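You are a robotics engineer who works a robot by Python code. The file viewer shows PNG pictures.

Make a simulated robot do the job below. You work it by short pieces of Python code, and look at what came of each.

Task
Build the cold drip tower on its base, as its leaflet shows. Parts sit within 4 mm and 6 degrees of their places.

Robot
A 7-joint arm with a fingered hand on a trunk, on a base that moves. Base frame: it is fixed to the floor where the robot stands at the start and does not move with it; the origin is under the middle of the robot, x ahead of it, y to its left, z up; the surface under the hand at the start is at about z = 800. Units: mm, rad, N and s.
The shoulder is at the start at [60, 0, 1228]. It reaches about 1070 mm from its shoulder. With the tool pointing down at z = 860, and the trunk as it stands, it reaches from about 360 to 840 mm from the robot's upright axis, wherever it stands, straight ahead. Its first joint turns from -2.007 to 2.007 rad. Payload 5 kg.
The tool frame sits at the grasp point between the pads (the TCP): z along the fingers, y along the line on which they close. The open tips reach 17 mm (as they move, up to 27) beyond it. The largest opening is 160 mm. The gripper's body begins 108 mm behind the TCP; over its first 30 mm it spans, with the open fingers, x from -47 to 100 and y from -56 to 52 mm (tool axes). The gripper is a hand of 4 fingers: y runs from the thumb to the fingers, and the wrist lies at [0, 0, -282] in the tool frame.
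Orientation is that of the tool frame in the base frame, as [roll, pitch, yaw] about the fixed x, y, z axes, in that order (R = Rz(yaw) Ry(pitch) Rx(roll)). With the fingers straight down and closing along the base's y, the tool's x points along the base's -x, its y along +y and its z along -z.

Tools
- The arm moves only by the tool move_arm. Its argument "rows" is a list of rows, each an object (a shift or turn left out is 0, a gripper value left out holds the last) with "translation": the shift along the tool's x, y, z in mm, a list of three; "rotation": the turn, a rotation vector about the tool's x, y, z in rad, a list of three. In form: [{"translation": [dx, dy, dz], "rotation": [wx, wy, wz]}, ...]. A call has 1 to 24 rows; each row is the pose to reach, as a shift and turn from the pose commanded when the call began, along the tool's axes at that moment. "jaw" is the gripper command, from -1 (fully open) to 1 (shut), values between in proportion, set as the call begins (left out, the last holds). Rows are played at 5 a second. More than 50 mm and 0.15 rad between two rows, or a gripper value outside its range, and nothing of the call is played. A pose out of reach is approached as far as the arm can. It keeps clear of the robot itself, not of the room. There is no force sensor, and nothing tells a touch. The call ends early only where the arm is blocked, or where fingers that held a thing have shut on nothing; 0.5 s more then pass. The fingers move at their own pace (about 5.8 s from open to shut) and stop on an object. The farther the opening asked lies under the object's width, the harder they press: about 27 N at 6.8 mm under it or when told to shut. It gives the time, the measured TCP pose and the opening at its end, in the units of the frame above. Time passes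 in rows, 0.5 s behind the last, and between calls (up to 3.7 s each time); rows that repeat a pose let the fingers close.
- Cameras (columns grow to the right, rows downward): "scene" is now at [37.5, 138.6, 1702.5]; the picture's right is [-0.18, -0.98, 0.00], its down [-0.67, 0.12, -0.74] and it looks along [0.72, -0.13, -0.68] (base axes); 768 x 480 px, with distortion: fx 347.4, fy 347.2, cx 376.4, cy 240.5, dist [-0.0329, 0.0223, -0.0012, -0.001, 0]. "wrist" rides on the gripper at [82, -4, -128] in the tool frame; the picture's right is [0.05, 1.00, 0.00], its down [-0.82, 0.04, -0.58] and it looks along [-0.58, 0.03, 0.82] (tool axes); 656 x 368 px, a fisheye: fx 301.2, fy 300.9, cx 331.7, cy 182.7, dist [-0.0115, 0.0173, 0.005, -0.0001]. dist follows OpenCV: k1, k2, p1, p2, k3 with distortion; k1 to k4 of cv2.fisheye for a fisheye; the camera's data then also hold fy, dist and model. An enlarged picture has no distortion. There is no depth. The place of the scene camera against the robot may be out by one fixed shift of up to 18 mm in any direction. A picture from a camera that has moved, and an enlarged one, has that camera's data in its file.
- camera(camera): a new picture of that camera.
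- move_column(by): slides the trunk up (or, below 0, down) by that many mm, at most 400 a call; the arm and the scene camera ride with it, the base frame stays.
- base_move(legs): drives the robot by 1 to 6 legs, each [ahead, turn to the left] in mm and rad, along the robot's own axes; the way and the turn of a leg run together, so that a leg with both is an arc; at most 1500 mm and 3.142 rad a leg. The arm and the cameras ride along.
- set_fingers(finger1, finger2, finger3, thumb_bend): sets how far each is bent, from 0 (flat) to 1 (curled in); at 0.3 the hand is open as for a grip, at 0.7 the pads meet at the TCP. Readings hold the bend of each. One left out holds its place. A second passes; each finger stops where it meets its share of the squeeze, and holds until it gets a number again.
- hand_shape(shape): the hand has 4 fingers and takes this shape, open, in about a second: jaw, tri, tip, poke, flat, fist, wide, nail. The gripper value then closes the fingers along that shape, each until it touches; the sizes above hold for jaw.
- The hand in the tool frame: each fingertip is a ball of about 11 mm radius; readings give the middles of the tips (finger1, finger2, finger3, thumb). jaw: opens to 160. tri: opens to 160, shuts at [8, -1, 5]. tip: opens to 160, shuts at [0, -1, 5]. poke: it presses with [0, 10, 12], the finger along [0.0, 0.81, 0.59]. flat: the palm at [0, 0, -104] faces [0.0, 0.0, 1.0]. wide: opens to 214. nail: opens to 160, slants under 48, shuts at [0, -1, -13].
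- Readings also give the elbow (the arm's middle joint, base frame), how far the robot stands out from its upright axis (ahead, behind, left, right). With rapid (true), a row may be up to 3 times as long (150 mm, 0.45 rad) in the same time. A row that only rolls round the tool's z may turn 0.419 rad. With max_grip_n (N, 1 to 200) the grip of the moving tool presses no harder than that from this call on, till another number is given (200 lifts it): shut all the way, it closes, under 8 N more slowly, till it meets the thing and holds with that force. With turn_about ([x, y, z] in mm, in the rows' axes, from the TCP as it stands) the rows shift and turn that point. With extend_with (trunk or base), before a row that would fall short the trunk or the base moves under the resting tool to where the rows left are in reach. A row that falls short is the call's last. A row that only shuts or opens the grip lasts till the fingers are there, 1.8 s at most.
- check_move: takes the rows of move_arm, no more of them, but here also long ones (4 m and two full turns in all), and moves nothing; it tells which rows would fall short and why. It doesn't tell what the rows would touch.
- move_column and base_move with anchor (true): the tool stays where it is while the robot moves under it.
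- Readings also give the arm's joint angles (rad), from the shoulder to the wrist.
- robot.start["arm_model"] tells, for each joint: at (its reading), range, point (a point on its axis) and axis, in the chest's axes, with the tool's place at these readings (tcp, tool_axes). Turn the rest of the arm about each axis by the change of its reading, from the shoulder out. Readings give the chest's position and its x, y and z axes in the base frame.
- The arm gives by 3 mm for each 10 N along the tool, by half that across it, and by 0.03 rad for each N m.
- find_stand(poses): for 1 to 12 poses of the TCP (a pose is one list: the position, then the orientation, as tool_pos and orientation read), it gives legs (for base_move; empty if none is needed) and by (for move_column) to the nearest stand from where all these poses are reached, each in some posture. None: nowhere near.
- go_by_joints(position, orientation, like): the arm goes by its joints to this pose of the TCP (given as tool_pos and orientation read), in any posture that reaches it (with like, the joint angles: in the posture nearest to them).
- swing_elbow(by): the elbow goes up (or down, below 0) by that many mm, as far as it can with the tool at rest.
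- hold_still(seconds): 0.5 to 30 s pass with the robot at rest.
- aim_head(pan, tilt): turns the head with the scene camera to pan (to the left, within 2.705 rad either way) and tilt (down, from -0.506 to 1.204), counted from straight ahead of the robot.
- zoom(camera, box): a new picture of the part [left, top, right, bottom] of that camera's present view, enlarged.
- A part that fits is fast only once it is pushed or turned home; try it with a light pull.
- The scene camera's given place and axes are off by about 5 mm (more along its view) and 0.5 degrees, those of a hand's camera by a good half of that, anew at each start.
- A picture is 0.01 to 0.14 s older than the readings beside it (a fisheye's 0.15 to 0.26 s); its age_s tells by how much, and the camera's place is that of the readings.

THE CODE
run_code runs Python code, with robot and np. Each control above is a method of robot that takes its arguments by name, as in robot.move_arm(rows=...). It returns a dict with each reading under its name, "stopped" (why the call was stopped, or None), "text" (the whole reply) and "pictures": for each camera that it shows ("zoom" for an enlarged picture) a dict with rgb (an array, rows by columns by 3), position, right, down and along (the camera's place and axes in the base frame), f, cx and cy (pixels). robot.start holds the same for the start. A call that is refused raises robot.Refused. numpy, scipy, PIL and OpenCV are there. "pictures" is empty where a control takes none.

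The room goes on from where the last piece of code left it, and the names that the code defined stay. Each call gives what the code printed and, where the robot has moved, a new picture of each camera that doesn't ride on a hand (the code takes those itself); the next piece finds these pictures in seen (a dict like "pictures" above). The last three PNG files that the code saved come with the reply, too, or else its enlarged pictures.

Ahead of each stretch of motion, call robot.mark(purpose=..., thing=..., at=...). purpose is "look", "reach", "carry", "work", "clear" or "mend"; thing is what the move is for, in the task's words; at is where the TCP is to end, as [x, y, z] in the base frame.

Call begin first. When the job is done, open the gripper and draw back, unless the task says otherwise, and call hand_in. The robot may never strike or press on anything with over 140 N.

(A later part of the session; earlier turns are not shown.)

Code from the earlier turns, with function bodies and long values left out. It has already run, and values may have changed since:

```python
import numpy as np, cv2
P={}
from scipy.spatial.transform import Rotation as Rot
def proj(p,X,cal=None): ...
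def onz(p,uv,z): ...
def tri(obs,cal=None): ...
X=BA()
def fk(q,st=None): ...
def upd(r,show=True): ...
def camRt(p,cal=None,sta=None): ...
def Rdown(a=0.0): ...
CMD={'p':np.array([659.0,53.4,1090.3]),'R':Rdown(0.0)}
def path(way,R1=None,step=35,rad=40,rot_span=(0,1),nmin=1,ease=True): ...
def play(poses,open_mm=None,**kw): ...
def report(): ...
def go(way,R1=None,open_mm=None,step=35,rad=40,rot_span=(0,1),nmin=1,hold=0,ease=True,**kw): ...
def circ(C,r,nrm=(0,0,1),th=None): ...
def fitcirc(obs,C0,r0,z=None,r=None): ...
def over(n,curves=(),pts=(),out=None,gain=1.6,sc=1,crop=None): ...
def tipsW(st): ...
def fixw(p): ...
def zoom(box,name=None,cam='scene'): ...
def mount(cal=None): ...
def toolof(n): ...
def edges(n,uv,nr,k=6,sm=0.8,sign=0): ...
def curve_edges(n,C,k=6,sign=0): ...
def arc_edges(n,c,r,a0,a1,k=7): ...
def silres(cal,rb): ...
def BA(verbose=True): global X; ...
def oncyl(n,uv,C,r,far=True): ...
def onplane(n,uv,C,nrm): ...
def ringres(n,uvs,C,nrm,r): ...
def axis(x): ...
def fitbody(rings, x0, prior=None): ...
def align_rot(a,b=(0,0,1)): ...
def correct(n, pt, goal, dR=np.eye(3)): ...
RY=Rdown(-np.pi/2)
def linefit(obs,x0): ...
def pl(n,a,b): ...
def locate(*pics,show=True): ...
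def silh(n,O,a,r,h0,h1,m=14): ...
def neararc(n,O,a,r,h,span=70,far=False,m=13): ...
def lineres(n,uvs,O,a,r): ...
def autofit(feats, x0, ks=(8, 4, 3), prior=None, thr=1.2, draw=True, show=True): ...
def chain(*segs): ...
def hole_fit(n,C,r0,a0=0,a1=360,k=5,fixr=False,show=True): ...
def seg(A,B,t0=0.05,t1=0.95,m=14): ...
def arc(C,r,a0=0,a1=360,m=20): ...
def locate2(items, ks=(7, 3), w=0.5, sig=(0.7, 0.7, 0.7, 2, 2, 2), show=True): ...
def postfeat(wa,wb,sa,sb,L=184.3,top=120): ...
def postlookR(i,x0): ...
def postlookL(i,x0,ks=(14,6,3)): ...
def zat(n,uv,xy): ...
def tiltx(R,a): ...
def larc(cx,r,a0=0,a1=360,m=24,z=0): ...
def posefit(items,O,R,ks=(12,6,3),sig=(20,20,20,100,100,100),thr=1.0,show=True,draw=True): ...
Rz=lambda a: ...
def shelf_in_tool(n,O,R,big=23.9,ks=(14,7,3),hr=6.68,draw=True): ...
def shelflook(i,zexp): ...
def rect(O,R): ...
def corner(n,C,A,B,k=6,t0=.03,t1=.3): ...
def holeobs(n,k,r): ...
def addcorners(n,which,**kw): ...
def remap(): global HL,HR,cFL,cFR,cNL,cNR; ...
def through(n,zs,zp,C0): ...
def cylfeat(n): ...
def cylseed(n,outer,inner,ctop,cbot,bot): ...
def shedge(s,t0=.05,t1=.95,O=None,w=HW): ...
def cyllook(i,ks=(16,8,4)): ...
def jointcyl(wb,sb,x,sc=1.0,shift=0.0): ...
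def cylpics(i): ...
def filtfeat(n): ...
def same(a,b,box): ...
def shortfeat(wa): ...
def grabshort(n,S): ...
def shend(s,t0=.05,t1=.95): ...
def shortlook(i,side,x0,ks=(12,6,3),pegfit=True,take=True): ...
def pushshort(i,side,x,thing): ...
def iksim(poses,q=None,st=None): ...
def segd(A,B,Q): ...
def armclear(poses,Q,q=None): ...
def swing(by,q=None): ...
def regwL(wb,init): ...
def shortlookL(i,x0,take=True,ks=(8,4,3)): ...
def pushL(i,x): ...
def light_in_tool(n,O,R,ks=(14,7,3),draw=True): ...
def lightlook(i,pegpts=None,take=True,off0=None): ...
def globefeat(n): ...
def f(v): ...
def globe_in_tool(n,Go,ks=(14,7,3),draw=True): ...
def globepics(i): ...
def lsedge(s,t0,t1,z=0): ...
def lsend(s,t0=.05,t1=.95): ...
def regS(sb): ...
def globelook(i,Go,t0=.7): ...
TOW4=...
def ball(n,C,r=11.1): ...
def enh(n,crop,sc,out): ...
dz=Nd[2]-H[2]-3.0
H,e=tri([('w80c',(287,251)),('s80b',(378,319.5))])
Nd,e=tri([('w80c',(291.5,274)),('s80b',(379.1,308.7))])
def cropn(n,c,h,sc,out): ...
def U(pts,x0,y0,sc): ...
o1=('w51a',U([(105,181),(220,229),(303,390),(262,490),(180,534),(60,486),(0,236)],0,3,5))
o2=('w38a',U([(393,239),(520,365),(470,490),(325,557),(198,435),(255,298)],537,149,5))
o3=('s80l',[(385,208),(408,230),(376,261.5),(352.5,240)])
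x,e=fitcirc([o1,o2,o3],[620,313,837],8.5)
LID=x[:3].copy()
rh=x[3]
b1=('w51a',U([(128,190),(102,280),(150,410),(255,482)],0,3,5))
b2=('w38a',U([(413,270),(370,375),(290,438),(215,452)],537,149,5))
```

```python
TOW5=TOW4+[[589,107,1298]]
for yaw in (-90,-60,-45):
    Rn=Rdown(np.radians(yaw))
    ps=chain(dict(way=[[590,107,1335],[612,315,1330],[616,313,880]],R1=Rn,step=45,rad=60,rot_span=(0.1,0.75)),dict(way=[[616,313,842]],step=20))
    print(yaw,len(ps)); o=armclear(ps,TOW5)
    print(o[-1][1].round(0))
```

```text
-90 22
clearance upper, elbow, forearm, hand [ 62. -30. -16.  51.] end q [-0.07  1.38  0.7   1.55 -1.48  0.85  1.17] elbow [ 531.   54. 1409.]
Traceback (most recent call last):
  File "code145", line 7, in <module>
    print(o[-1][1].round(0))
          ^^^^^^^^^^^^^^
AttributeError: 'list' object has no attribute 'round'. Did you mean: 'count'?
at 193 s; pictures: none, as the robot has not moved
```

```python
def nullwalk(q,p,R,steps,ds=0.05):
    out=[q.copy()];prev=None
    for i in range(steps):
        pts,T=fk(q,None);J=np.zeros((6,7))
        for j in range(7):
            q2=q.copy();q2[j]+=1e-4;p2,T2=fk(q2,None);J[:,j]=np.r_[p2[7]-pts[7],Rot.from_matrix(T2@T.T).as_rotvec()*300]/1e-4
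        n=np.linalg.svd(J)[2][-1]
        if prev is None: n=n*(-np.sign(n[2]))
        elif n@prev<0: n=-n
        prev=n;q=iksim([(p,R)],q+ds*n)[0][0];out.append(q.copy())
    return out
ptop=np.array([590,107,1335.])
q0=iksim(path([ptop],RY))[-1][0]
Qs=nullwalk(q0,ptop,RY,50)
cam=camRt(P['s80b'])[1]
los=[cam+(np.array([589,107,1290])-cam)*t for t in np.linspace(0,0.8,30)]
los2=[cam+(np.array([618,312,840])-cam)*t for t in np.linspace(0,0.8,30)]
keep=dict(CMD);CMD['p'],CMD['R']=ptop,RY
psl=chain(dict(way=[[612,315,1330],[616,313,880]],step=45,rad=60),dict(way=[[616,313,842]],step=20));CMD.update(keep)
for q in Qs[::5]:
    p=fk(q,None)[0]; print(q,'elbow',p[3].round(0),'LOS tower',round(segd(p[1],p[3],np.array(los))),round(segd(p[3],p[5],np.array(los))))
    o=armclear(psl,TOW5,q);p=o[-1][1]; print('    LOS lid',round(segd(p[1],p[3],np.array(los2))),round(segd(p[3],p[5],np.array(los2))))
```

```text
[ 0.96  0.47  1.49  1.9  -0.92  1.47  0.26] elbow [ 282. -123. 1710.] LOS tower 220 180
clearance upper, elbow, forearm, hand [ 61. -31. -16.  51.] end q [-0.07  1.39  0.7   1.55 -1.49  0.85  1.17] elbow [ 531.   53. 1409.]
    LOS lid 188 131
[ 0.92  0.36  1.37  1.9  -0.78  1.41  0.18] elbow [ 265.  -89. 1727.] LOS tower 200 171
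clearance upper, elbow, forearm, hand [ 68. -16.  -4.  51.] end q [-0.11  1.35  0.64  1.55 -1.4   0.79  1.16] elbow [ 527.   67. 1420.]
    LOS lid 180 131
[ 0.83  0.26  1.22  1.9  -0.66  1.38  0.09] elbow [ 252.  -58. 1737.] LOS tower 179 159
clearance upper, elbow, forearm, hand [74. -5.  5. 51.] end q [-0.15  1.33  0.59  1.55 -1.31  0.74  1.14] elbow [ 524.   79. 1429.]
    LOS lid 172 131
[ 0.7   0.2   1.04  1.9  -0.57  1.36  0.03] elbow [ 244.  -36. 1742.] LOS tower 162 148
clearance upper, elbow, forearm, hand [81.  8. 11. 51.] end q [-0.19  1.3   0.53  1.55 -1.22  0.7   1.12] elbow [ 519.   93. 1437.]
    LOS lid 164 132
[ 0.55  0.16  0.86  1.9  -0.52  1.35 -0.02] elbow [ 238.  -20. 1745.] LOS tower 149 139
clearance upper, elbow, forearm, hand [91. 22. 17. 51.] end q [-0.24  1.28  0.46  1.55 -1.11  0.64  1.08] elbow [ 513.  108. 1446.]
    LOS lid 153 132
[ 0.39  0.14  0.68  1.9  -0.47  1.34 -0.05] elbow [ 235.   -8. 1746.] LOS tower 139 132
clearance upper, elbow, forearm, hand [103.  37.  24.  51.] end q [-0.3   1.25  0.38  1.55 -0.96  0.59  1.02] elbow [ 505.  126. 1454.]
    LOS lid 141 132
[ 0.23  0.12  0.5   1.9  -0.44  1.34 -0.08] elbow [ 232.    1. 1747.] LOS tower 132 126
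clearance upper, elbow, forearm, hand [116.  53.  30.  51.] end q [-0.36  1.23  0.3   1.55 -0.8   0.54  0.93] elbow [ 497.  145. 1461.]
    LOS lid 128 132
[ 0.06  0.12  0.32  1.9  -0.42  1.34 -0.1 ] elbow [ 230.    8. 1747.] LOS tower 125 120
clearance upper, elbow, forearm, hand [130.  67.  36.  51.] end q [-0.43  1.21  0.21  1.55 -0.62  0.5   0.82] elbow [ 487.  164. 1466.]
    LOS lid 114 132
[-0.11  0.11  0.13  1.9  -0.39  1.34 -0.13] elbow [ 229.   15. 1747.] LOS tower 119 115
clearance upper, elbow, forearm, hand [143.  80.  41.  51.] end q [-0.49  1.2   0.13  1.55 -0.43  0.47  0.7 ] elbow [ 477.  182. 1469.]
    LOS lid 100 132
[-0.28  0.11 -0.05  1.9  -0.37  1.34 -0.15] elbow [ 227.   22. 1747.] LOS tower 113 109
clearance upper, elbow, forearm, hand [156.  92.  45.  51.] end q [-0.55  1.2   0.05  1.55 -0.23  0.46  0.56] elbow [ 466.  199. 1471.]
    LOS lid 87 132
[-0.45  0.11 -0.23  1.9  -0.35  1.34 -0.17] elbow [ 225.   28. 1747.] LOS tower 106 104
clearance upper, elbow, forearm, hand [169. 104.  49.  51.] end q [-0.61  1.2  -0.03  1.55 -0.04  0.46  0.41] elbow [ 455.  215. 1471.]
    LOS lid 73 131
at 193 s; pictures: none, as the robot has not moved
```

```python
RL=Rdown(np.radians(-109))
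ps1=chain(dict(way=[[590.5,107,1338],[612,315,1330],[615,314,1040]],R1=RL,step=45,rad=45,rot_span=(0.2,0.8)))
print(len(ps1)); o=armclear(ps1,TOW5); print(np.array([p for p,_ in ps1]).round(0)[:6])
keep=dict(CMD);CMD['p'],CMD['R']=ps1[-1]
ps2=path([[616,313,842]],step=40)
CMD['p'],CMD['R']=ps2[-1]
ps3=path([[612,312,1340],[590,107,1340],[590,107,1275]],RY,step=40,rot_span=(0.3,0.85))
CMD.update(keep)
for by in (30,40,45,50):
    q=swing(by,o[-1][0]); print(by,q,fk(q)[0][3].round(0))
    o2=armclear(ps2,TOW5,q); o3=armclear(ps3[:-8],TOW5,o2[-1][0]); p=iksim(ps3,o2[-1][0])[-1][1]
    print('   LOS tower',round(segd(p[1],p[3],np.array(los))),round(segd(p[3],p[5],np.array(los))))
print(onz('w73a',(472,80),830.4),onz('w73a',(446,230),830.4))
```

```text
16
clearance upper, elbow, forearm, hand [210. 125.  97.  53.] end q [ 0.04  1.01  0.87  1.74 -1.26  1.04  1.33] elbow [ 490.   18. 1551.]
[[ 591.  106. 1308.]
 [ 591.  113. 1328.]
 [ 594.  139. 1336.]
 [ 597.  171. 1336.]
 [ 601.  207. 1334.]
 [ 605.  246. 1333.]]
30 [-0.09  0.91  0.67  1.74 -1.01  0.91  1.24] [ 468.   55. 1581.]
clearance upper, elbow, forearm, hand [88. 18. 16. 51.] end q [-0.22  1.28  0.48  1.55 -1.14  0.66  1.42] elbow [ 515.  104. 1443.]
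clearance upper, elbow, forearm, hand [100.  25.  22.  51.] end q [ 0.24  0.42  0.97  1.67 -0.79  1.48  0.48] elbow [ 328.  -11. 1711.]
   LOS tower 171 146
40 [-0.16  0.87  0.58  1.74 -0.89  0.86  1.19] [ 458.   72. 1591.]
clearance upper, elbow, forearm, hand [100.  33.  22.  51.] end q [-0.28  1.26  0.4   1.55 -1.    0.6   1.37] elbow [ 507.  122. 1452.]
clearance upper, elbow, forearm, hand [112.  40.  28.  51.] end q [ 0.16  0.38  0.84  1.67 -0.72  1.46  0.43] elbow [ 317.    4. 1717.]
   LOS tower 156 139
45 [-0.2   0.85  0.52  1.74 -0.82  0.84  1.15] [ 452.   81. 1596.]
clearance upper, elbow, forearm, hand [107.  42.  26.  51.] end q [-0.32  1.24  0.36  1.55 -0.92  0.57  1.33] elbow [ 503.  132. 1456.]
clearance upper, elbow, forearm, hand [118.  49.  31.  51.] end q [ 0.1   0.36  0.76  1.67 -0.68  1.45  0.4 ] elbow [ 311.   12. 1720.]
   LOS tower 148 136
50 [-0.24  0.83  0.46  1.74 -0.74  0.81  1.11] [ 445.   93. 1601.]
clearance upper, elbow, forearm, hand [115.  52.  30.  51.] end q [-0.35  1.23  0.31  1.55 -0.82  0.54  1.27] elbow [ 497.  143. 1460.]
clearance upper, elbow, forearm, hand [126.  58.  34.  51.] end q [ 0.03  0.34  0.67  1.67 -0.63  1.44  0.38] elbow [ 305.   20. 1722.]
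   LOS tower 141 131
[716.01 159.44 830.4 ] [715.44  28.8  830.4 ]
at 193 s; pictures: none, as the robot has not moved
```

```python
play([(CMD['p']+[-0.3,0.8,-1.0],CMD['R'])])
robot.mark(purpose='clear',thing='valve needle',at=[590.5,107,1322])
play([(CMD['p'],CMD['R'])]*3,open_mm=30)
zoom([285,60,375,150],'w81c','wrist')
zoom([321,280,385,330],'s81b')
```

```text
t 193.3 cmd [ 590.55  106.72 1289.19] meas-cmd [ 0.65 -1.02 -0.79] rot mrad [-2.7  1.3 -2.9] grip 9.3 
 tips [[29.9, 95.5, 4.0], [-0.5, 13.9, 6.3], [-30.5, 95.2, 4.2], [-0.4, -15.7, 5.0]] bend [0.26, 0.69, 0.27, 0.68] 
 q [0.922, 0.517, 1.431, 1.983, -0.949, 1.333, 0.374] elbow [293.9, -129.3, 1701.8]
t 195.1 cmd [ 590.55  106.72 1289.19] meas-cmd [ 0.65 -1.02 -1.19] rot mrad [-2.7  1.3 -0.9] grip 30.9 
 tips [[30.1, 125.1, -15.6], [0.0, 26.5, 6.7], [-30.3, 122.3, -12.1], [0.3, -28.1, 4.2]] bend [0.0, 0.63, 0.03, 0.62] 
 q [0.922, 0.517, 1.429, 1.983, -0.949, 1.333, 0.374] elbow [293.9, -129.3, 1701.8]
at 195 s; pictures: scene, w81c.png, s81b.png
```

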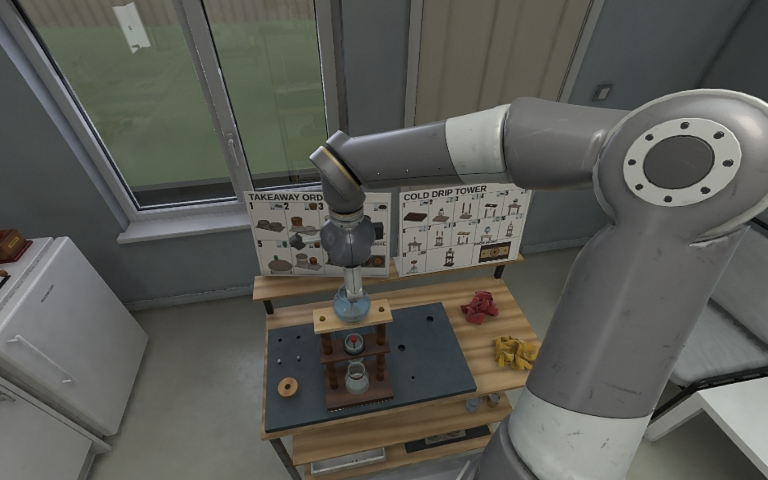

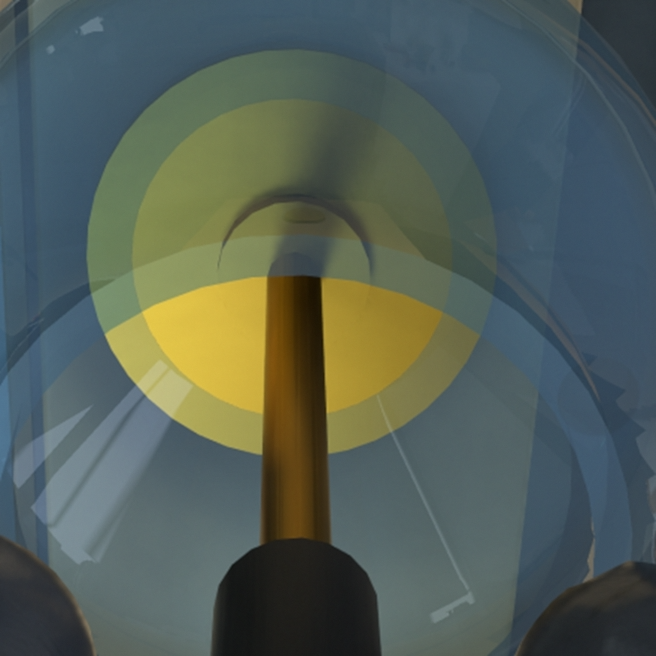

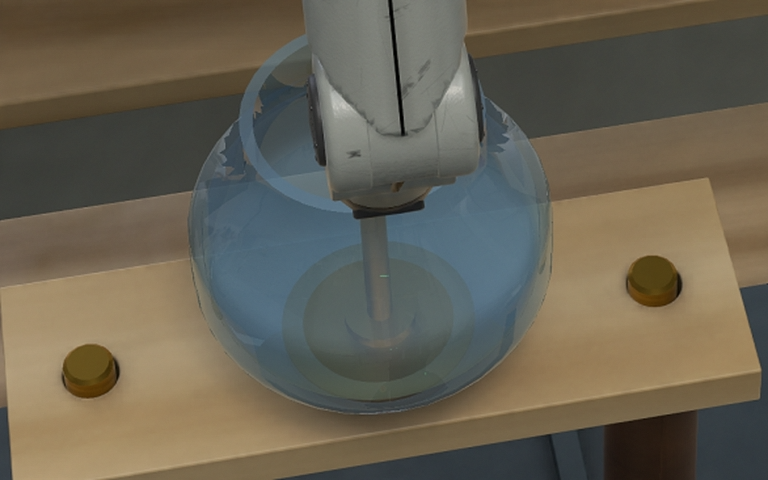

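```python
zoom([240,50,420,230],'w81b','wrist')
robot.mark(purpose='reach',thing='lid',at=[616,313,842])
ps1=path([[590.5,107,1338],[612,315,1330],[615,314,1040]],RL,step=45,rad=45,rot_span=(0.2,0.8))
play(ps1,open_mm=76)
zoom([321,276,385,326],'s82b')
q=swing(45);print(q,fk(q)[0][3]); armclear(path([[616,313,842]],step=40),TOW5,q);
```

```text
t 198.8 cmd [ 615.  314. 1040.] meas-cmd [ 1.3  1.8 -0.9] rot mrad [-1.1 -0.2  2.8] grip 75.7 
 tips [[30.1, 125.1, -15.6], [0.3, 48.2, 5.7], [-30.3, 122.3, -12.1], [0.6, -50.6, 3.4]] bend [0.01, 0.51, 0.03, 0.51] 
 q [0.038, 1.025, 0.876, 1.73, -1.279, 1.052, 1.332] elbow [493.1, 16.1, 1548.0]
[-0.19  0.87  0.54  1.73 -0.86  0.85  1.17] [ 455.52   80.08 1592.14]
clearance upper, elbow, forearm, hand [104.  39.  24.  51.] end q [-0.3   1.25  0.38  1.55 -0.95  0.58  1.35] elbow [ 505.  128. 1455.]
at 199 s; pictures: scene, w81b.png, s82b.png
```

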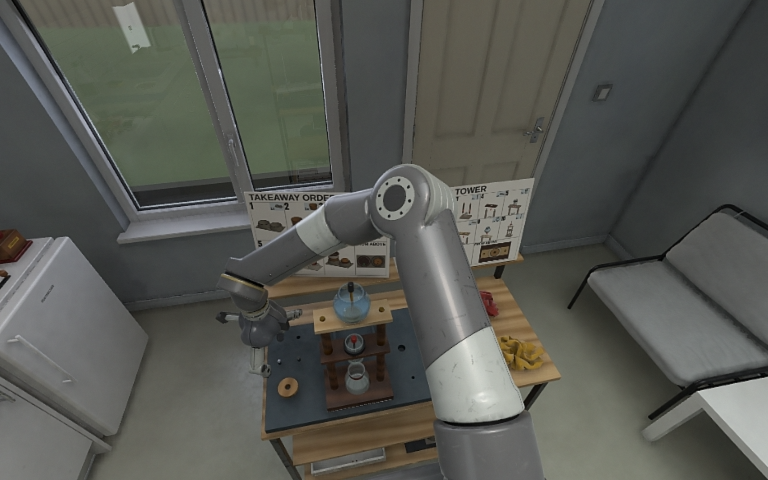

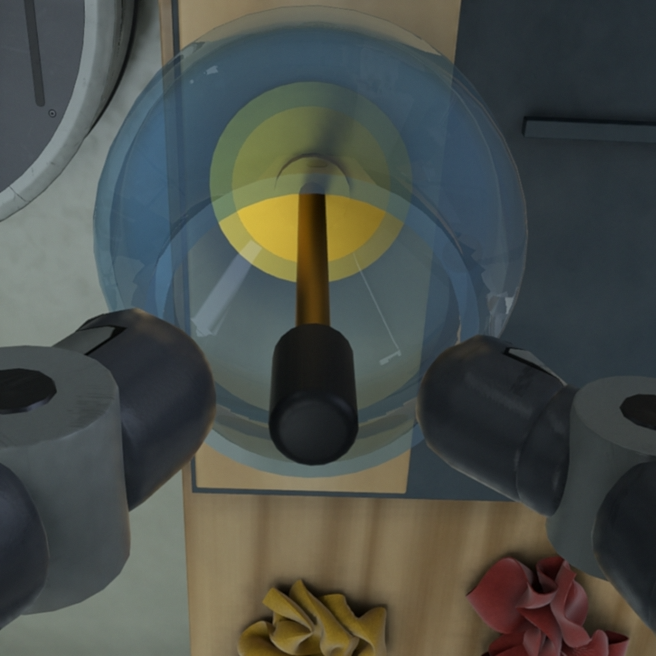

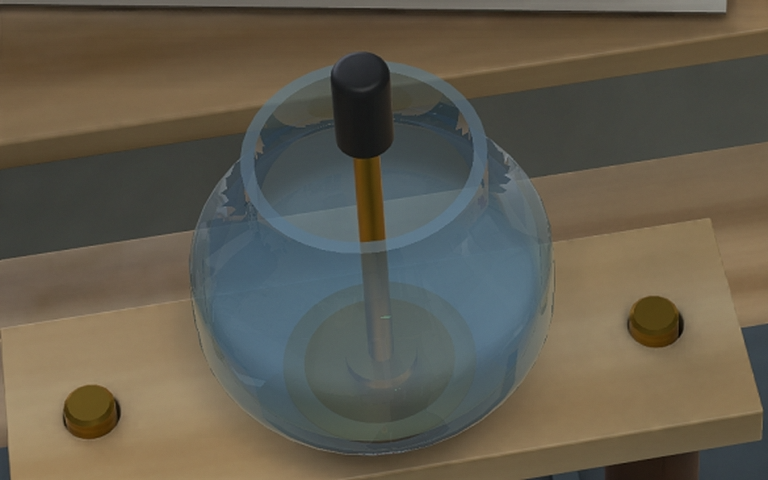

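```python
r=robot.swing_elbow(by=48); upd(r,False); report()
ps=path([[616,312.5,868]],step=40)
o=armclear(ps+path([[616,312.5,842]],step=40)[-1:],TOW5)
if r['elbow'][2]>1585:
    play(ps+[ps[-1]])
    zoom([215,20,445,250],'w83a','wrist')
    zoom([258,362,318,412],'s83l')
```

```text
t 200.1 cmd [ 615.  314. 1040.] meas-cmd [ 1.7  1.3 -0.7] rot mrad [ 0.1 -2.8  0.8] grip 75.7 
 tips [[30.1, 125.1, -15.6], [0.3, 48.2, 5.7], [-30.3, 122.3, -12.1], [0.6, -50.6, 3.4]] bend [0.01, 0.51, 0.03, 0.51] 
 q [-0.166, 0.874, 0.569, 1.731, -0.894, 0.857, 1.189] elbow [458.4, 73.0, 1591.1]
clearance upper, elbow, forearm, hand [100.  34.  22.  50.] end q [-0.29  1.26  0.4   1.55 -1.    0.6   1.37] elbow [ 508.  122. 1453.]
t 201.8 cmd [616.  312.5 868. ] meas-cmd [-2.5 -1.7 -0.1] rot mrad [ 0.1 -2.8  2.8] grip 75.7 
 tips [[30.1, 125.1, -15.6], [0.3, 48.2, 5.7], [-30.3, 122.3, -12.1], [0.6, -50.6, 3.4]] bend [0.01, 0.51, 0.03, 0.51] 
 q [-0.293, 1.194, 0.387, 1.593, -0.948, 0.602, 1.342] elbow [502.0, 122.2, 1474.9]
at 202 s; pictures: scene, w83a.png, s83l.png
```

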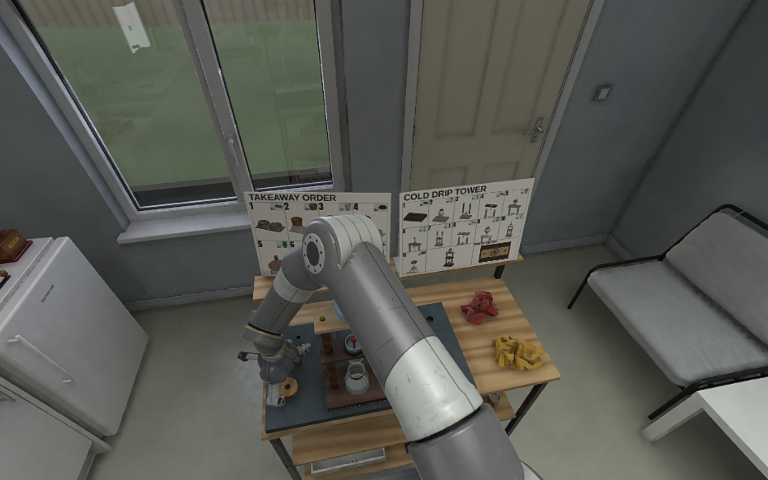

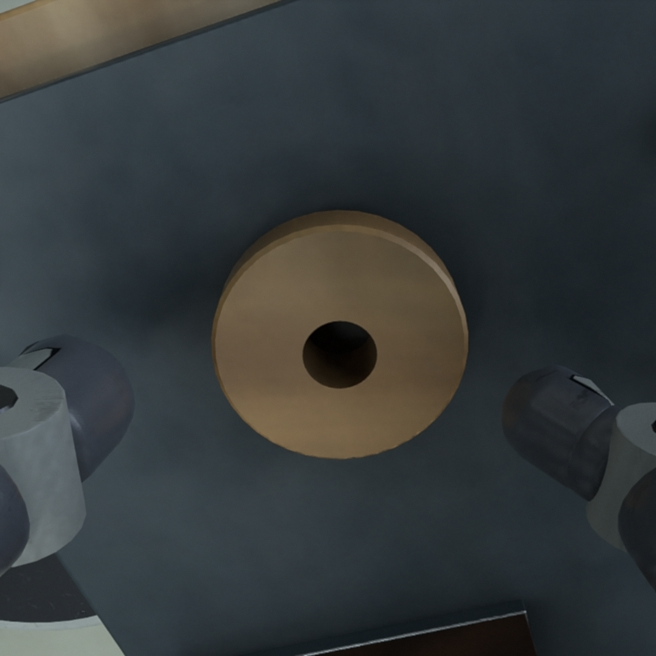

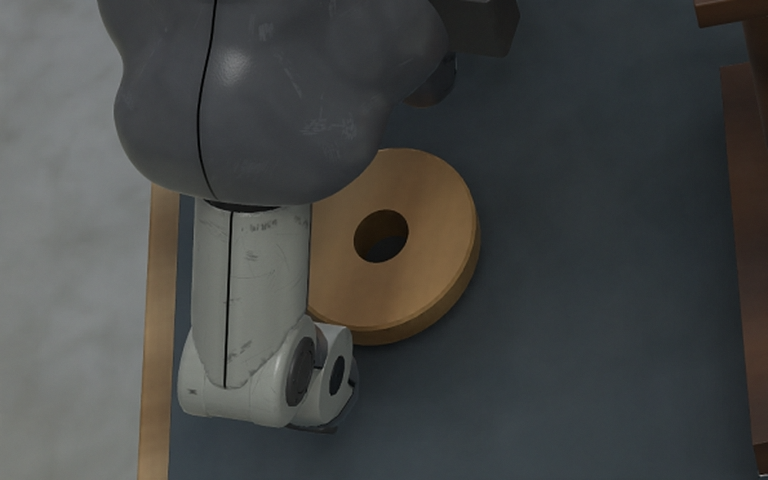

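```python
ow=('w83a',[(303,354),(377,354),(340,320.5),(340,387.5)])
os_=('s83l',[(386,209),(409,231),(377,262.5),(353.5,241)])
print(fitcirc([ow,os_],[620,313,837],8.5)); print(fitcirc([ow,o1,o2],[620,313,837],8.5) if isinstance(o2,tuple) else None)
oo=('w83a',[(211.5,342),(468.5,342),(340,458.5),(340,224.5)])
print('outer',fitcirc([oo],[620,313,837],29,z=840.3))
x,e=fitcirc([ow],[620,313,837],8.5,z=841.3);print(x,e)
tp,tR=toolof('w83a'); print(tp,tR.T@(x[:3]-tp))
print('base corner',onz('w83a',(526,612),849.6),X['base_cFL'], zat('w83a',(526,612),X['base_cFL']))
over('w83a',[circ(x[:3],x[3]),circ(x[:3],28),circ(x[:3]-[0,0,1],29),circ(x[:3]-[0,0,11],29)],crop=(200,195,480,470),sc=3)
```

```text
(array([617.58, 311.64, 841.74,   8.46]), np.float64(0.8264083777558184))
None
outer (array([618.19, 310.75, 840.3 ,  29.27]), np.float64(0.08278393371918824))
[618.17 310.82 841.3    8.43] 0.020314073198106186
[614.72 310.05 867.52] [ 1.84  2.95 26.22]
base corner [648.22 224.52 849.6 ] [650.06 203.58 849.54] [649.88 203.57 830.71]
at 202 s; pictures: o_w83a.png
```

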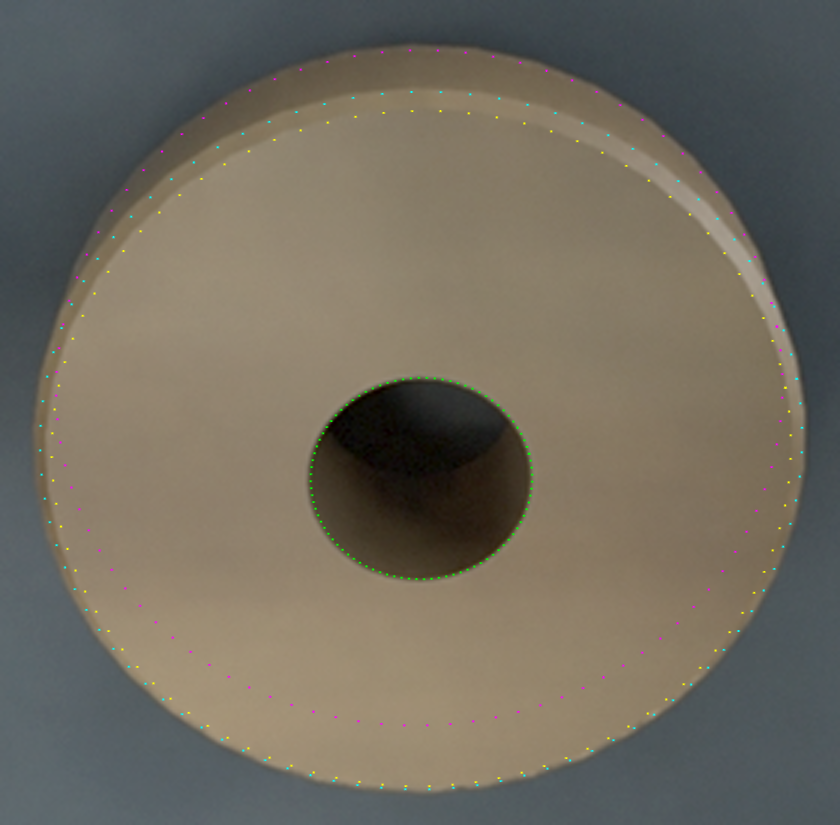

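```python
t=CMD['p']+RL@[1.2,3.6,0]; t[2]=842.0
go([t],step=10,hold=1)
zoom([215,20,445,250],'w84a','wrist')
zoom([258,362,318,412],'s84l')
def lidfeat(n): return [(n,'near',8.45,0,85),(n,'far',8.45,0,85),(n,'far',29.25,-1,80),(n,'near',29.25,-11,60)]
x=autofit(lidfeat('w84a'),[618.2,310.8,841.3,0,0],ks=(14,6,3),prior=lambda x:[x[3]*300,x[4]*300])
tp,tR=toolof('w84a'); print(tp,tR.T@(x[:3]-tp))
```

```text
t 202.8 cmd [619.79 312.46 842.  ] meas-cmd [0.61 0.74 1.5 ] rot mrad [ 0.1 -2.8  2.8] grip 75.7 
 tips [[30.1, 125.1, -15.6], [0.3, 48.2, 5.7], [-30.3, 122.3, -12.1], [0.6, -50.6, 3.4]] bend [0.01, 0.51, 0.03, 0.51] 
 q [-0.305, 1.253, 0.374, 1.536, -0.948, 0.59, 1.333] elbow [502.9, 127.4, 1453.5]
  ('w84a', 'near', 8.45, 0, 85) 17 med -0.06 mad 0.05
  ('w84a', 'far', 8.45, 0, 85) 17 med -0.00 mad 0.00
  ('w84a', 'far', 29.25, -1, 80) 15 med -0.07 mad 0.06
  ('w84a', 'near', 29.25, -11, 60) 12 med 0.04 mad 0.02
fit [619.29 311.19 837.61] slope mrad [-0.1 -0.2]
[621.07 312.25 842.47] [-1.58 -1.36  4.86]
at 203 s; pictures: scene, w84a.png, s84l.png, o_w84a.png
```

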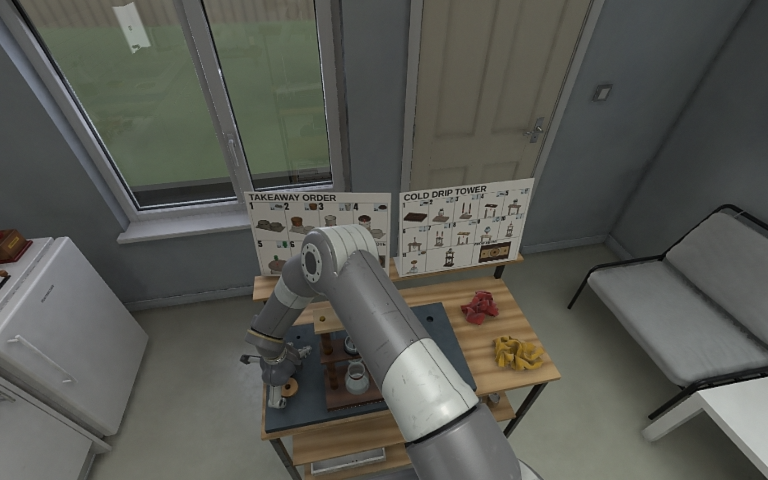

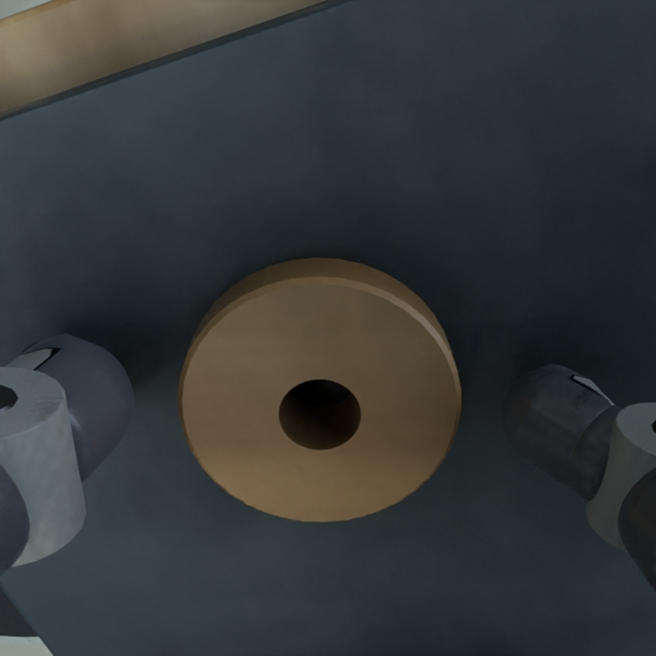

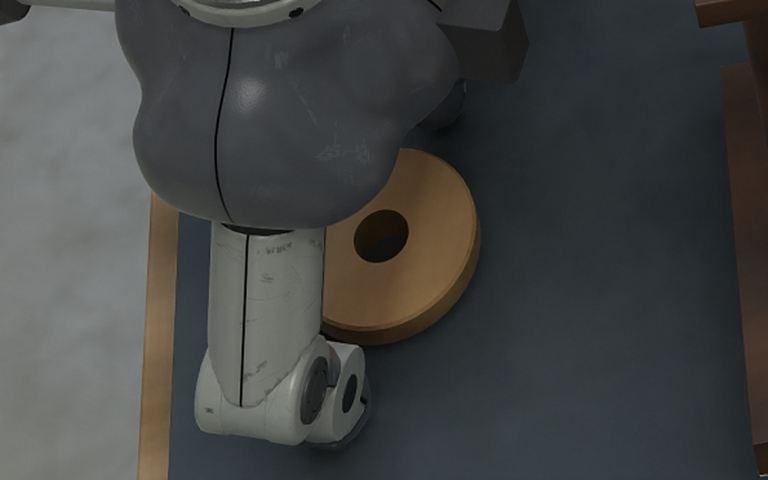

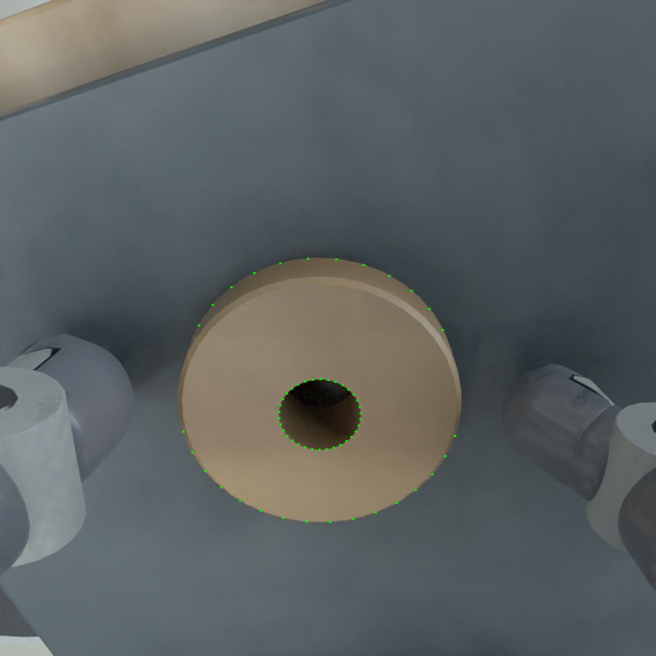

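```python
zoom([215,20,445,250],'w84b','wrist')
x=autofit(lidfeat('w84b'),[618.2,310.8,841.3,0,0],ks=(14,6,3),prior=lambda x:[x[3]*300,x[4]*300],draw=False)
tp,tR=toolof('w84b'); print(tp,tR.T@(x[:3]-tp),P['w84b'].get('age_s'))
x3=autofit(lidfeat('w83a'),[618.2,310.8,841.3,0,0],ks=(6,3),prior=lambda x:[x[3]*300,x[4]*300],draw=False)
tp3,tR3=toolof('w83a'); print(tp3,tR3.T@(x3[:3]-tp3))
F=tp+tR@[0,48.2,5.7];T=tp+tR@[0,-50.6,3.8]
over('w84b',[ball('w84b',F),ball('w84b',T),seg(F,T,0,1,40)])
over('s84l',[ball('s84l',F),ball('s84l',T),seg(F,T,0,1,40),circ(x[:3],8.45),circ(x3[:3],8.45)],crop=(250,50,520,470),sc=2)
F=tp3+tR3@[0,48.2,5.7];T=tp3+tR3@[0,-50.6,3.8]
over('s83l',[ball('s83l',F),ball('s83l',T),seg(F,T,0,1,40),circ(x[:3],8.45),circ(x3[:3],8.45)],crop=(250,30,520,450),sc=2)
```

```text
('w84b', 'near', 8.45, 0, 85) 17 med -0.10 mad 0.01
  ('w84b', 'far', 8.45, 0, 85) 17 med 0.01 mad 0.01
  ('w84b', 'far', 29.25, -1, 80) 15 med -0.06 mad 0.05
  ('w84b', 'near', 29.25, -11, 60) 12 med 0.07 mad 0.03
fit [619.28 311.19 837.58] slope mrad [-0.1 -0.2]
[621.07 312.25 842.47] [-1.59 -1.37  4.88] 0.231
  ('w83a', 'near', 8.45, 0, 85) 17 med -0.10 mad 0.02
  ('w83a', 'far', 8.45, 0, 85) 17 med -0.00 mad 0.04
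  ('w83a', 'far', 29.25, -1, 80) 15 med -0.02 mad 0.02
  ('w83a', 'near', 29.25, -11, 60) 12 med 0.05 mad 0.01
fit [618.07 310.94 841.54] slope mrad [-0.1 -0.1]
[614.72 310.05 867.52] [ 1.93  2.81 25.98]
at 203 s; pictures: o_w84b.png, o_s84l.png, o_s83l.png
```

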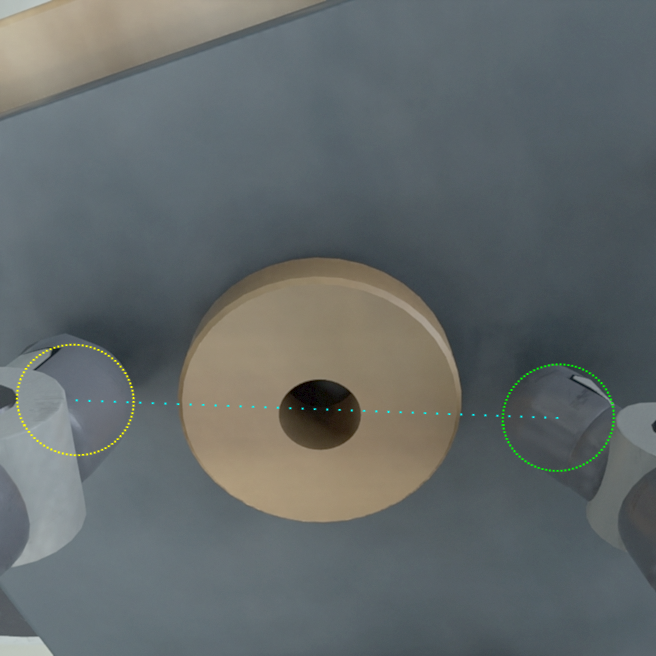

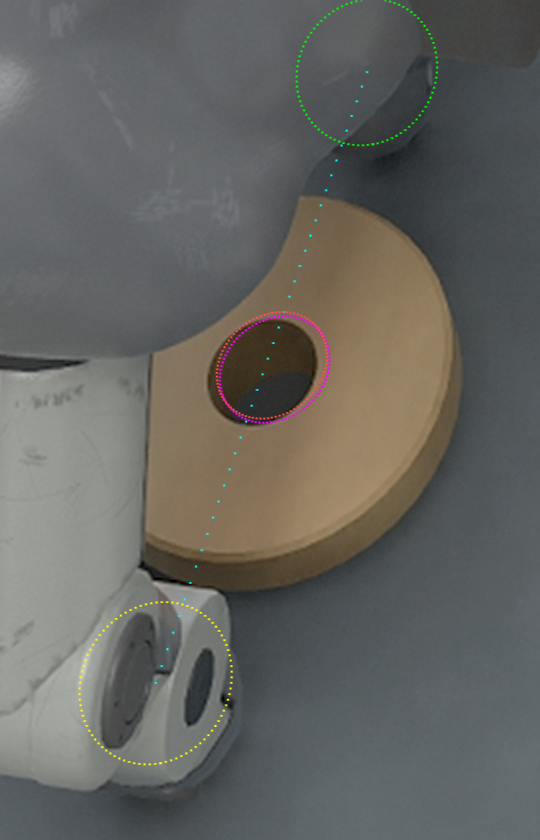

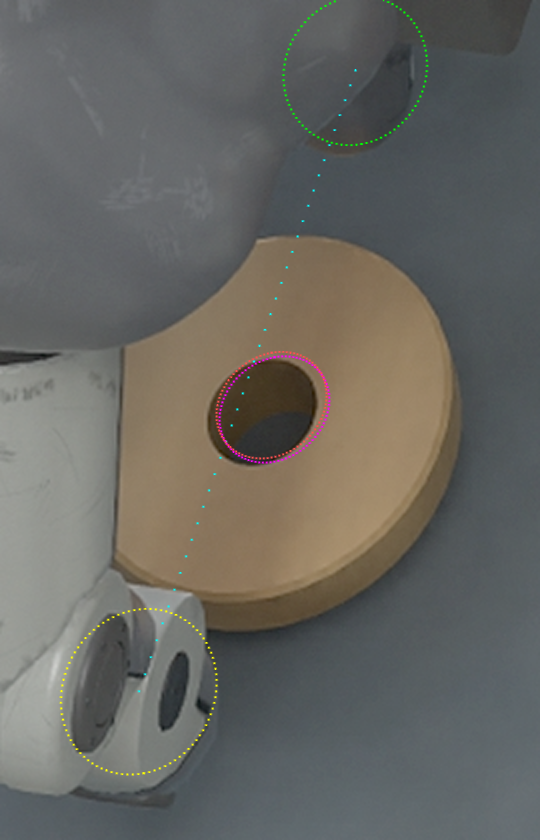

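```python
upd(robot.hold_still(seconds=0.5),False); report()
zoom([215,20,445,250],'w85a','wrist')
x=autofit(lidfeat('w85a'),[618.2,310.8,841.3,0,0],ks=(14,6,3),prior=lambda x:[x[3]*300,x[4]*300],draw=False)
tp,tR=toolof('w85a'); print(tp,tR.T@(x[:3]-tp))
F=tp+tR@[0,48.2,5.7];T=tp+tR@[0,-50.6,3.8]
over('w85a',[ball('w85a',F),ball('w85a',T),seg(F,T,0,1,40),circ(x[:3]-[0,0,1],29.25),circ(x[:3],8.45)])
```

```text
t 203.3 cmd [619.79 312.46 842.  ] meas-cmd [0.71 0.64 1.5 ] rot mrad [ 0.1 -2.8  2.8] grip 75.7 
 tips [[30.1, 125.1, -15.6], [0.3, 48.2, 5.7], [-30.3, 122.3, -12.1], [0.6, -50.6, 3.4]] bend [0.01, 0.51, 0.03, 0.51] 
 q [-0.305, 1.253, 0.372, 1.536, -0.948, 0.588, 1.335] elbow [502.9, 127.4, 1453.5]
  ('w85a', 'near', 8.45, 0, 85) 17 med -0.06 mad 0.05
  ('w85a', 'far', 8.45, 0, 85) 17 med 0.00 mad 0.01
  ('w85a', 'far', 29.25, -1, 80) 14 med -0.01 mad 0.06
  ('w85a', 'near', 29.25, -11, 60) 12 med 0.04 mad 0.01
fit [618.46 312.13 841.14] slope mrad [-0.  -0.2]
[621.07 312.2  842.47] [-0.92 -2.46  1.32]
at 203 s; pictures: scene, w85a.png, o_w85a.png
```

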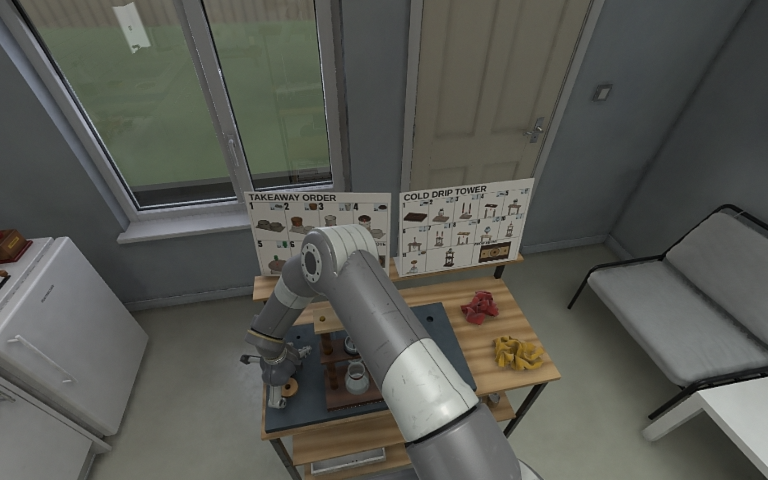

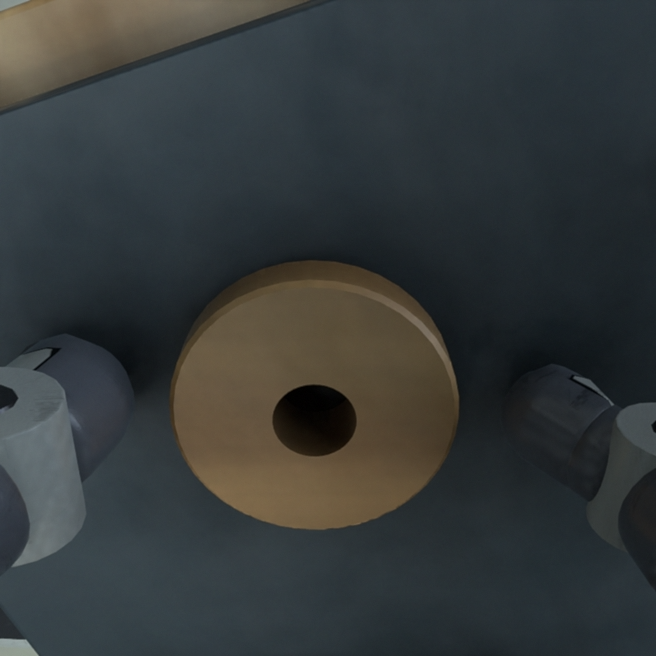

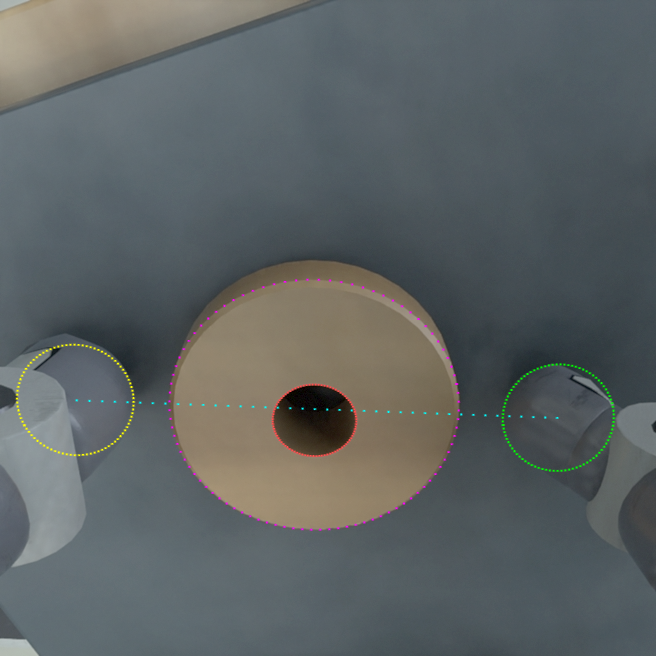

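```python
t=CMD['p']+RL@[-1.0,-1.1,1.3]
play([(t,RL)]*6,open_mm=0,max_grip_n=14)
zoom([215,20,445,250],'w86a','wrist')
x=autofit(lidfeat('w86a'),[618.4,312,841.2,0,0],ks=(14,6,3),draw=True)
tp,tR=toolof('w86a'); print(tp,tR.T@(x[:3]-tp))
```

```text
t 205.0 cmd [618.43 311.88 840.7 ] meas-cmd [0.37 0.82 0.6 ] rot mrad [ 0.8 -0.9  2.8] grip 52.5 
 tips [[29.3, 118.2, -9.1], [0.5, 35.9, 6.4], [-30.1, 118.3, -10.2], [1.3, -37.9, 4.3]] bend [0.08, 0.57, 0.07, 0.57] 
 q [-0.305, 1.253, 0.374, 1.538, -0.948, 0.586, 1.337] elbow [502.9, 127.4, 1453.5]
  ('w86a', 'near', 8.45, 0, 85) 17 med -0.01 mad 0.01
  ('w86a', 'far', 8.45, 0, 85) 17 med -0.00 mad 0.00
  ('w86a', 'far', 29.25, -1, 80) 14 med -0.01 mad 0.07
  ('w86a', 'near', 29.25, -11, 60) 12 med 0.02 mad 0.03
fit [618.68 311.59 839.92] slope mrad [ 2.9 -7.7]
[619.5  312.34 841.01] [-0.97 -0.53  1.09]
at 205 s; pictures: scene, w86a.png, o_w86a.png
```

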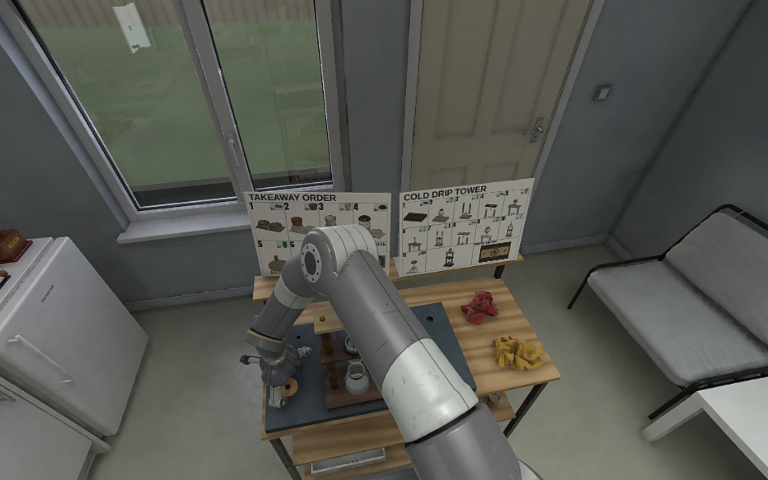

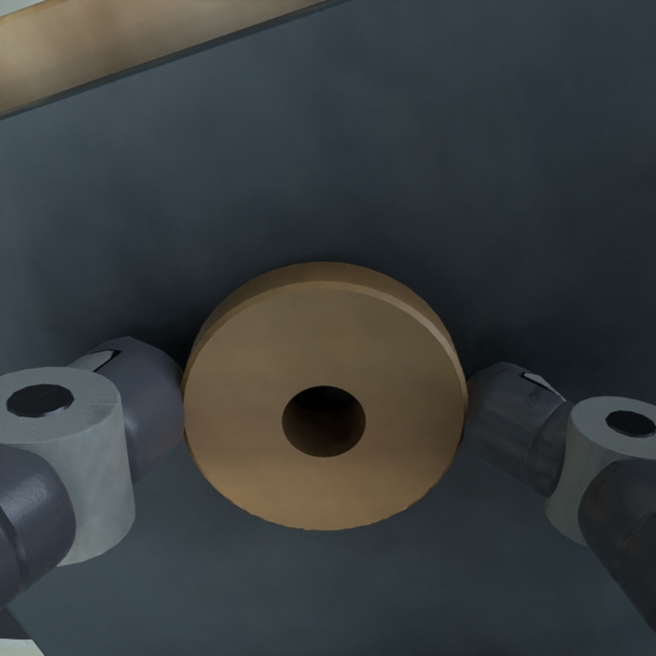

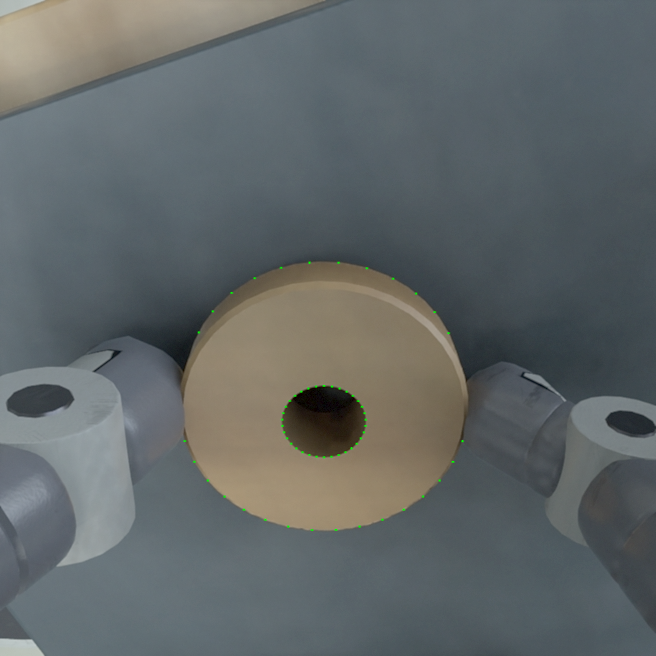

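```python
robot.mark(purpose='carry',thing='lid',at=[590,107,1279])
lt0=tR.T@(x[:3]-tp)
go([CMD['p']+[0,0,40]],step=12)
def lidfit(n,lt,draw=True,show=True):
    tp,tR=toolof(n); x=autofit(lidfeat(n),np.r_[tp+tR@lt,0,0],ks=(10,5,3),draw=draw,show=show)
    l,a=tR.T@(x[:3]-tp),tR.T@axis(x[3:5]); print('lid in tool',l,'axis mrad',(a*1000).round(1)); return x,l,a
zoom([215,20,445,250],'w87a','wrist')
x,lt,la=lidfit('w87a',lt0)
zoom([258,362,318,412],'s87l')
```

```text
t 206.5 cmd [618.43 311.88 880.7 ] meas-cmd [-0.33  1.62 -1.5 ] rot mrad [ 0.5  1.5 -0.2] grip 51.8 
 tips [[29.9, 100.4, 3.1], [0.5, 35.9, 6.4], [-29.9, 95.9, 4.6], [1.3, -37.9, 4.3]] bend [0.22, 0.57, 0.26, 0.57] 
 q [-0.269, 1.18, 0.417, 1.592, -0.958, 0.637, 1.321] elbow [501.4, 113.7, 1483.5]
  ('w87a', 'near', 8.45, 0, 85) 17 med 0.01 mad 0.01
  ('w87a', 'far', 8.45, 0, 85) 17 med -0.01 mad 0.01
  ('w87a', 'far', 29.25, -1, 80) 12 med -0.01 mad 0.06
  ('w87a', 'near', 29.25, -11, 60) 12 med -0.02 mad 0.01
fit [617.84 311.88 878.7 ] slope mrad [ 6.6 -5.9]
lid in tool [-0.9  -1.31  0.8 ] axis mrad [   -4.1     6.6 -1000. ]
at 206 s; pictures: scene, w87a.png, o_w87a.png, s87l.png
```

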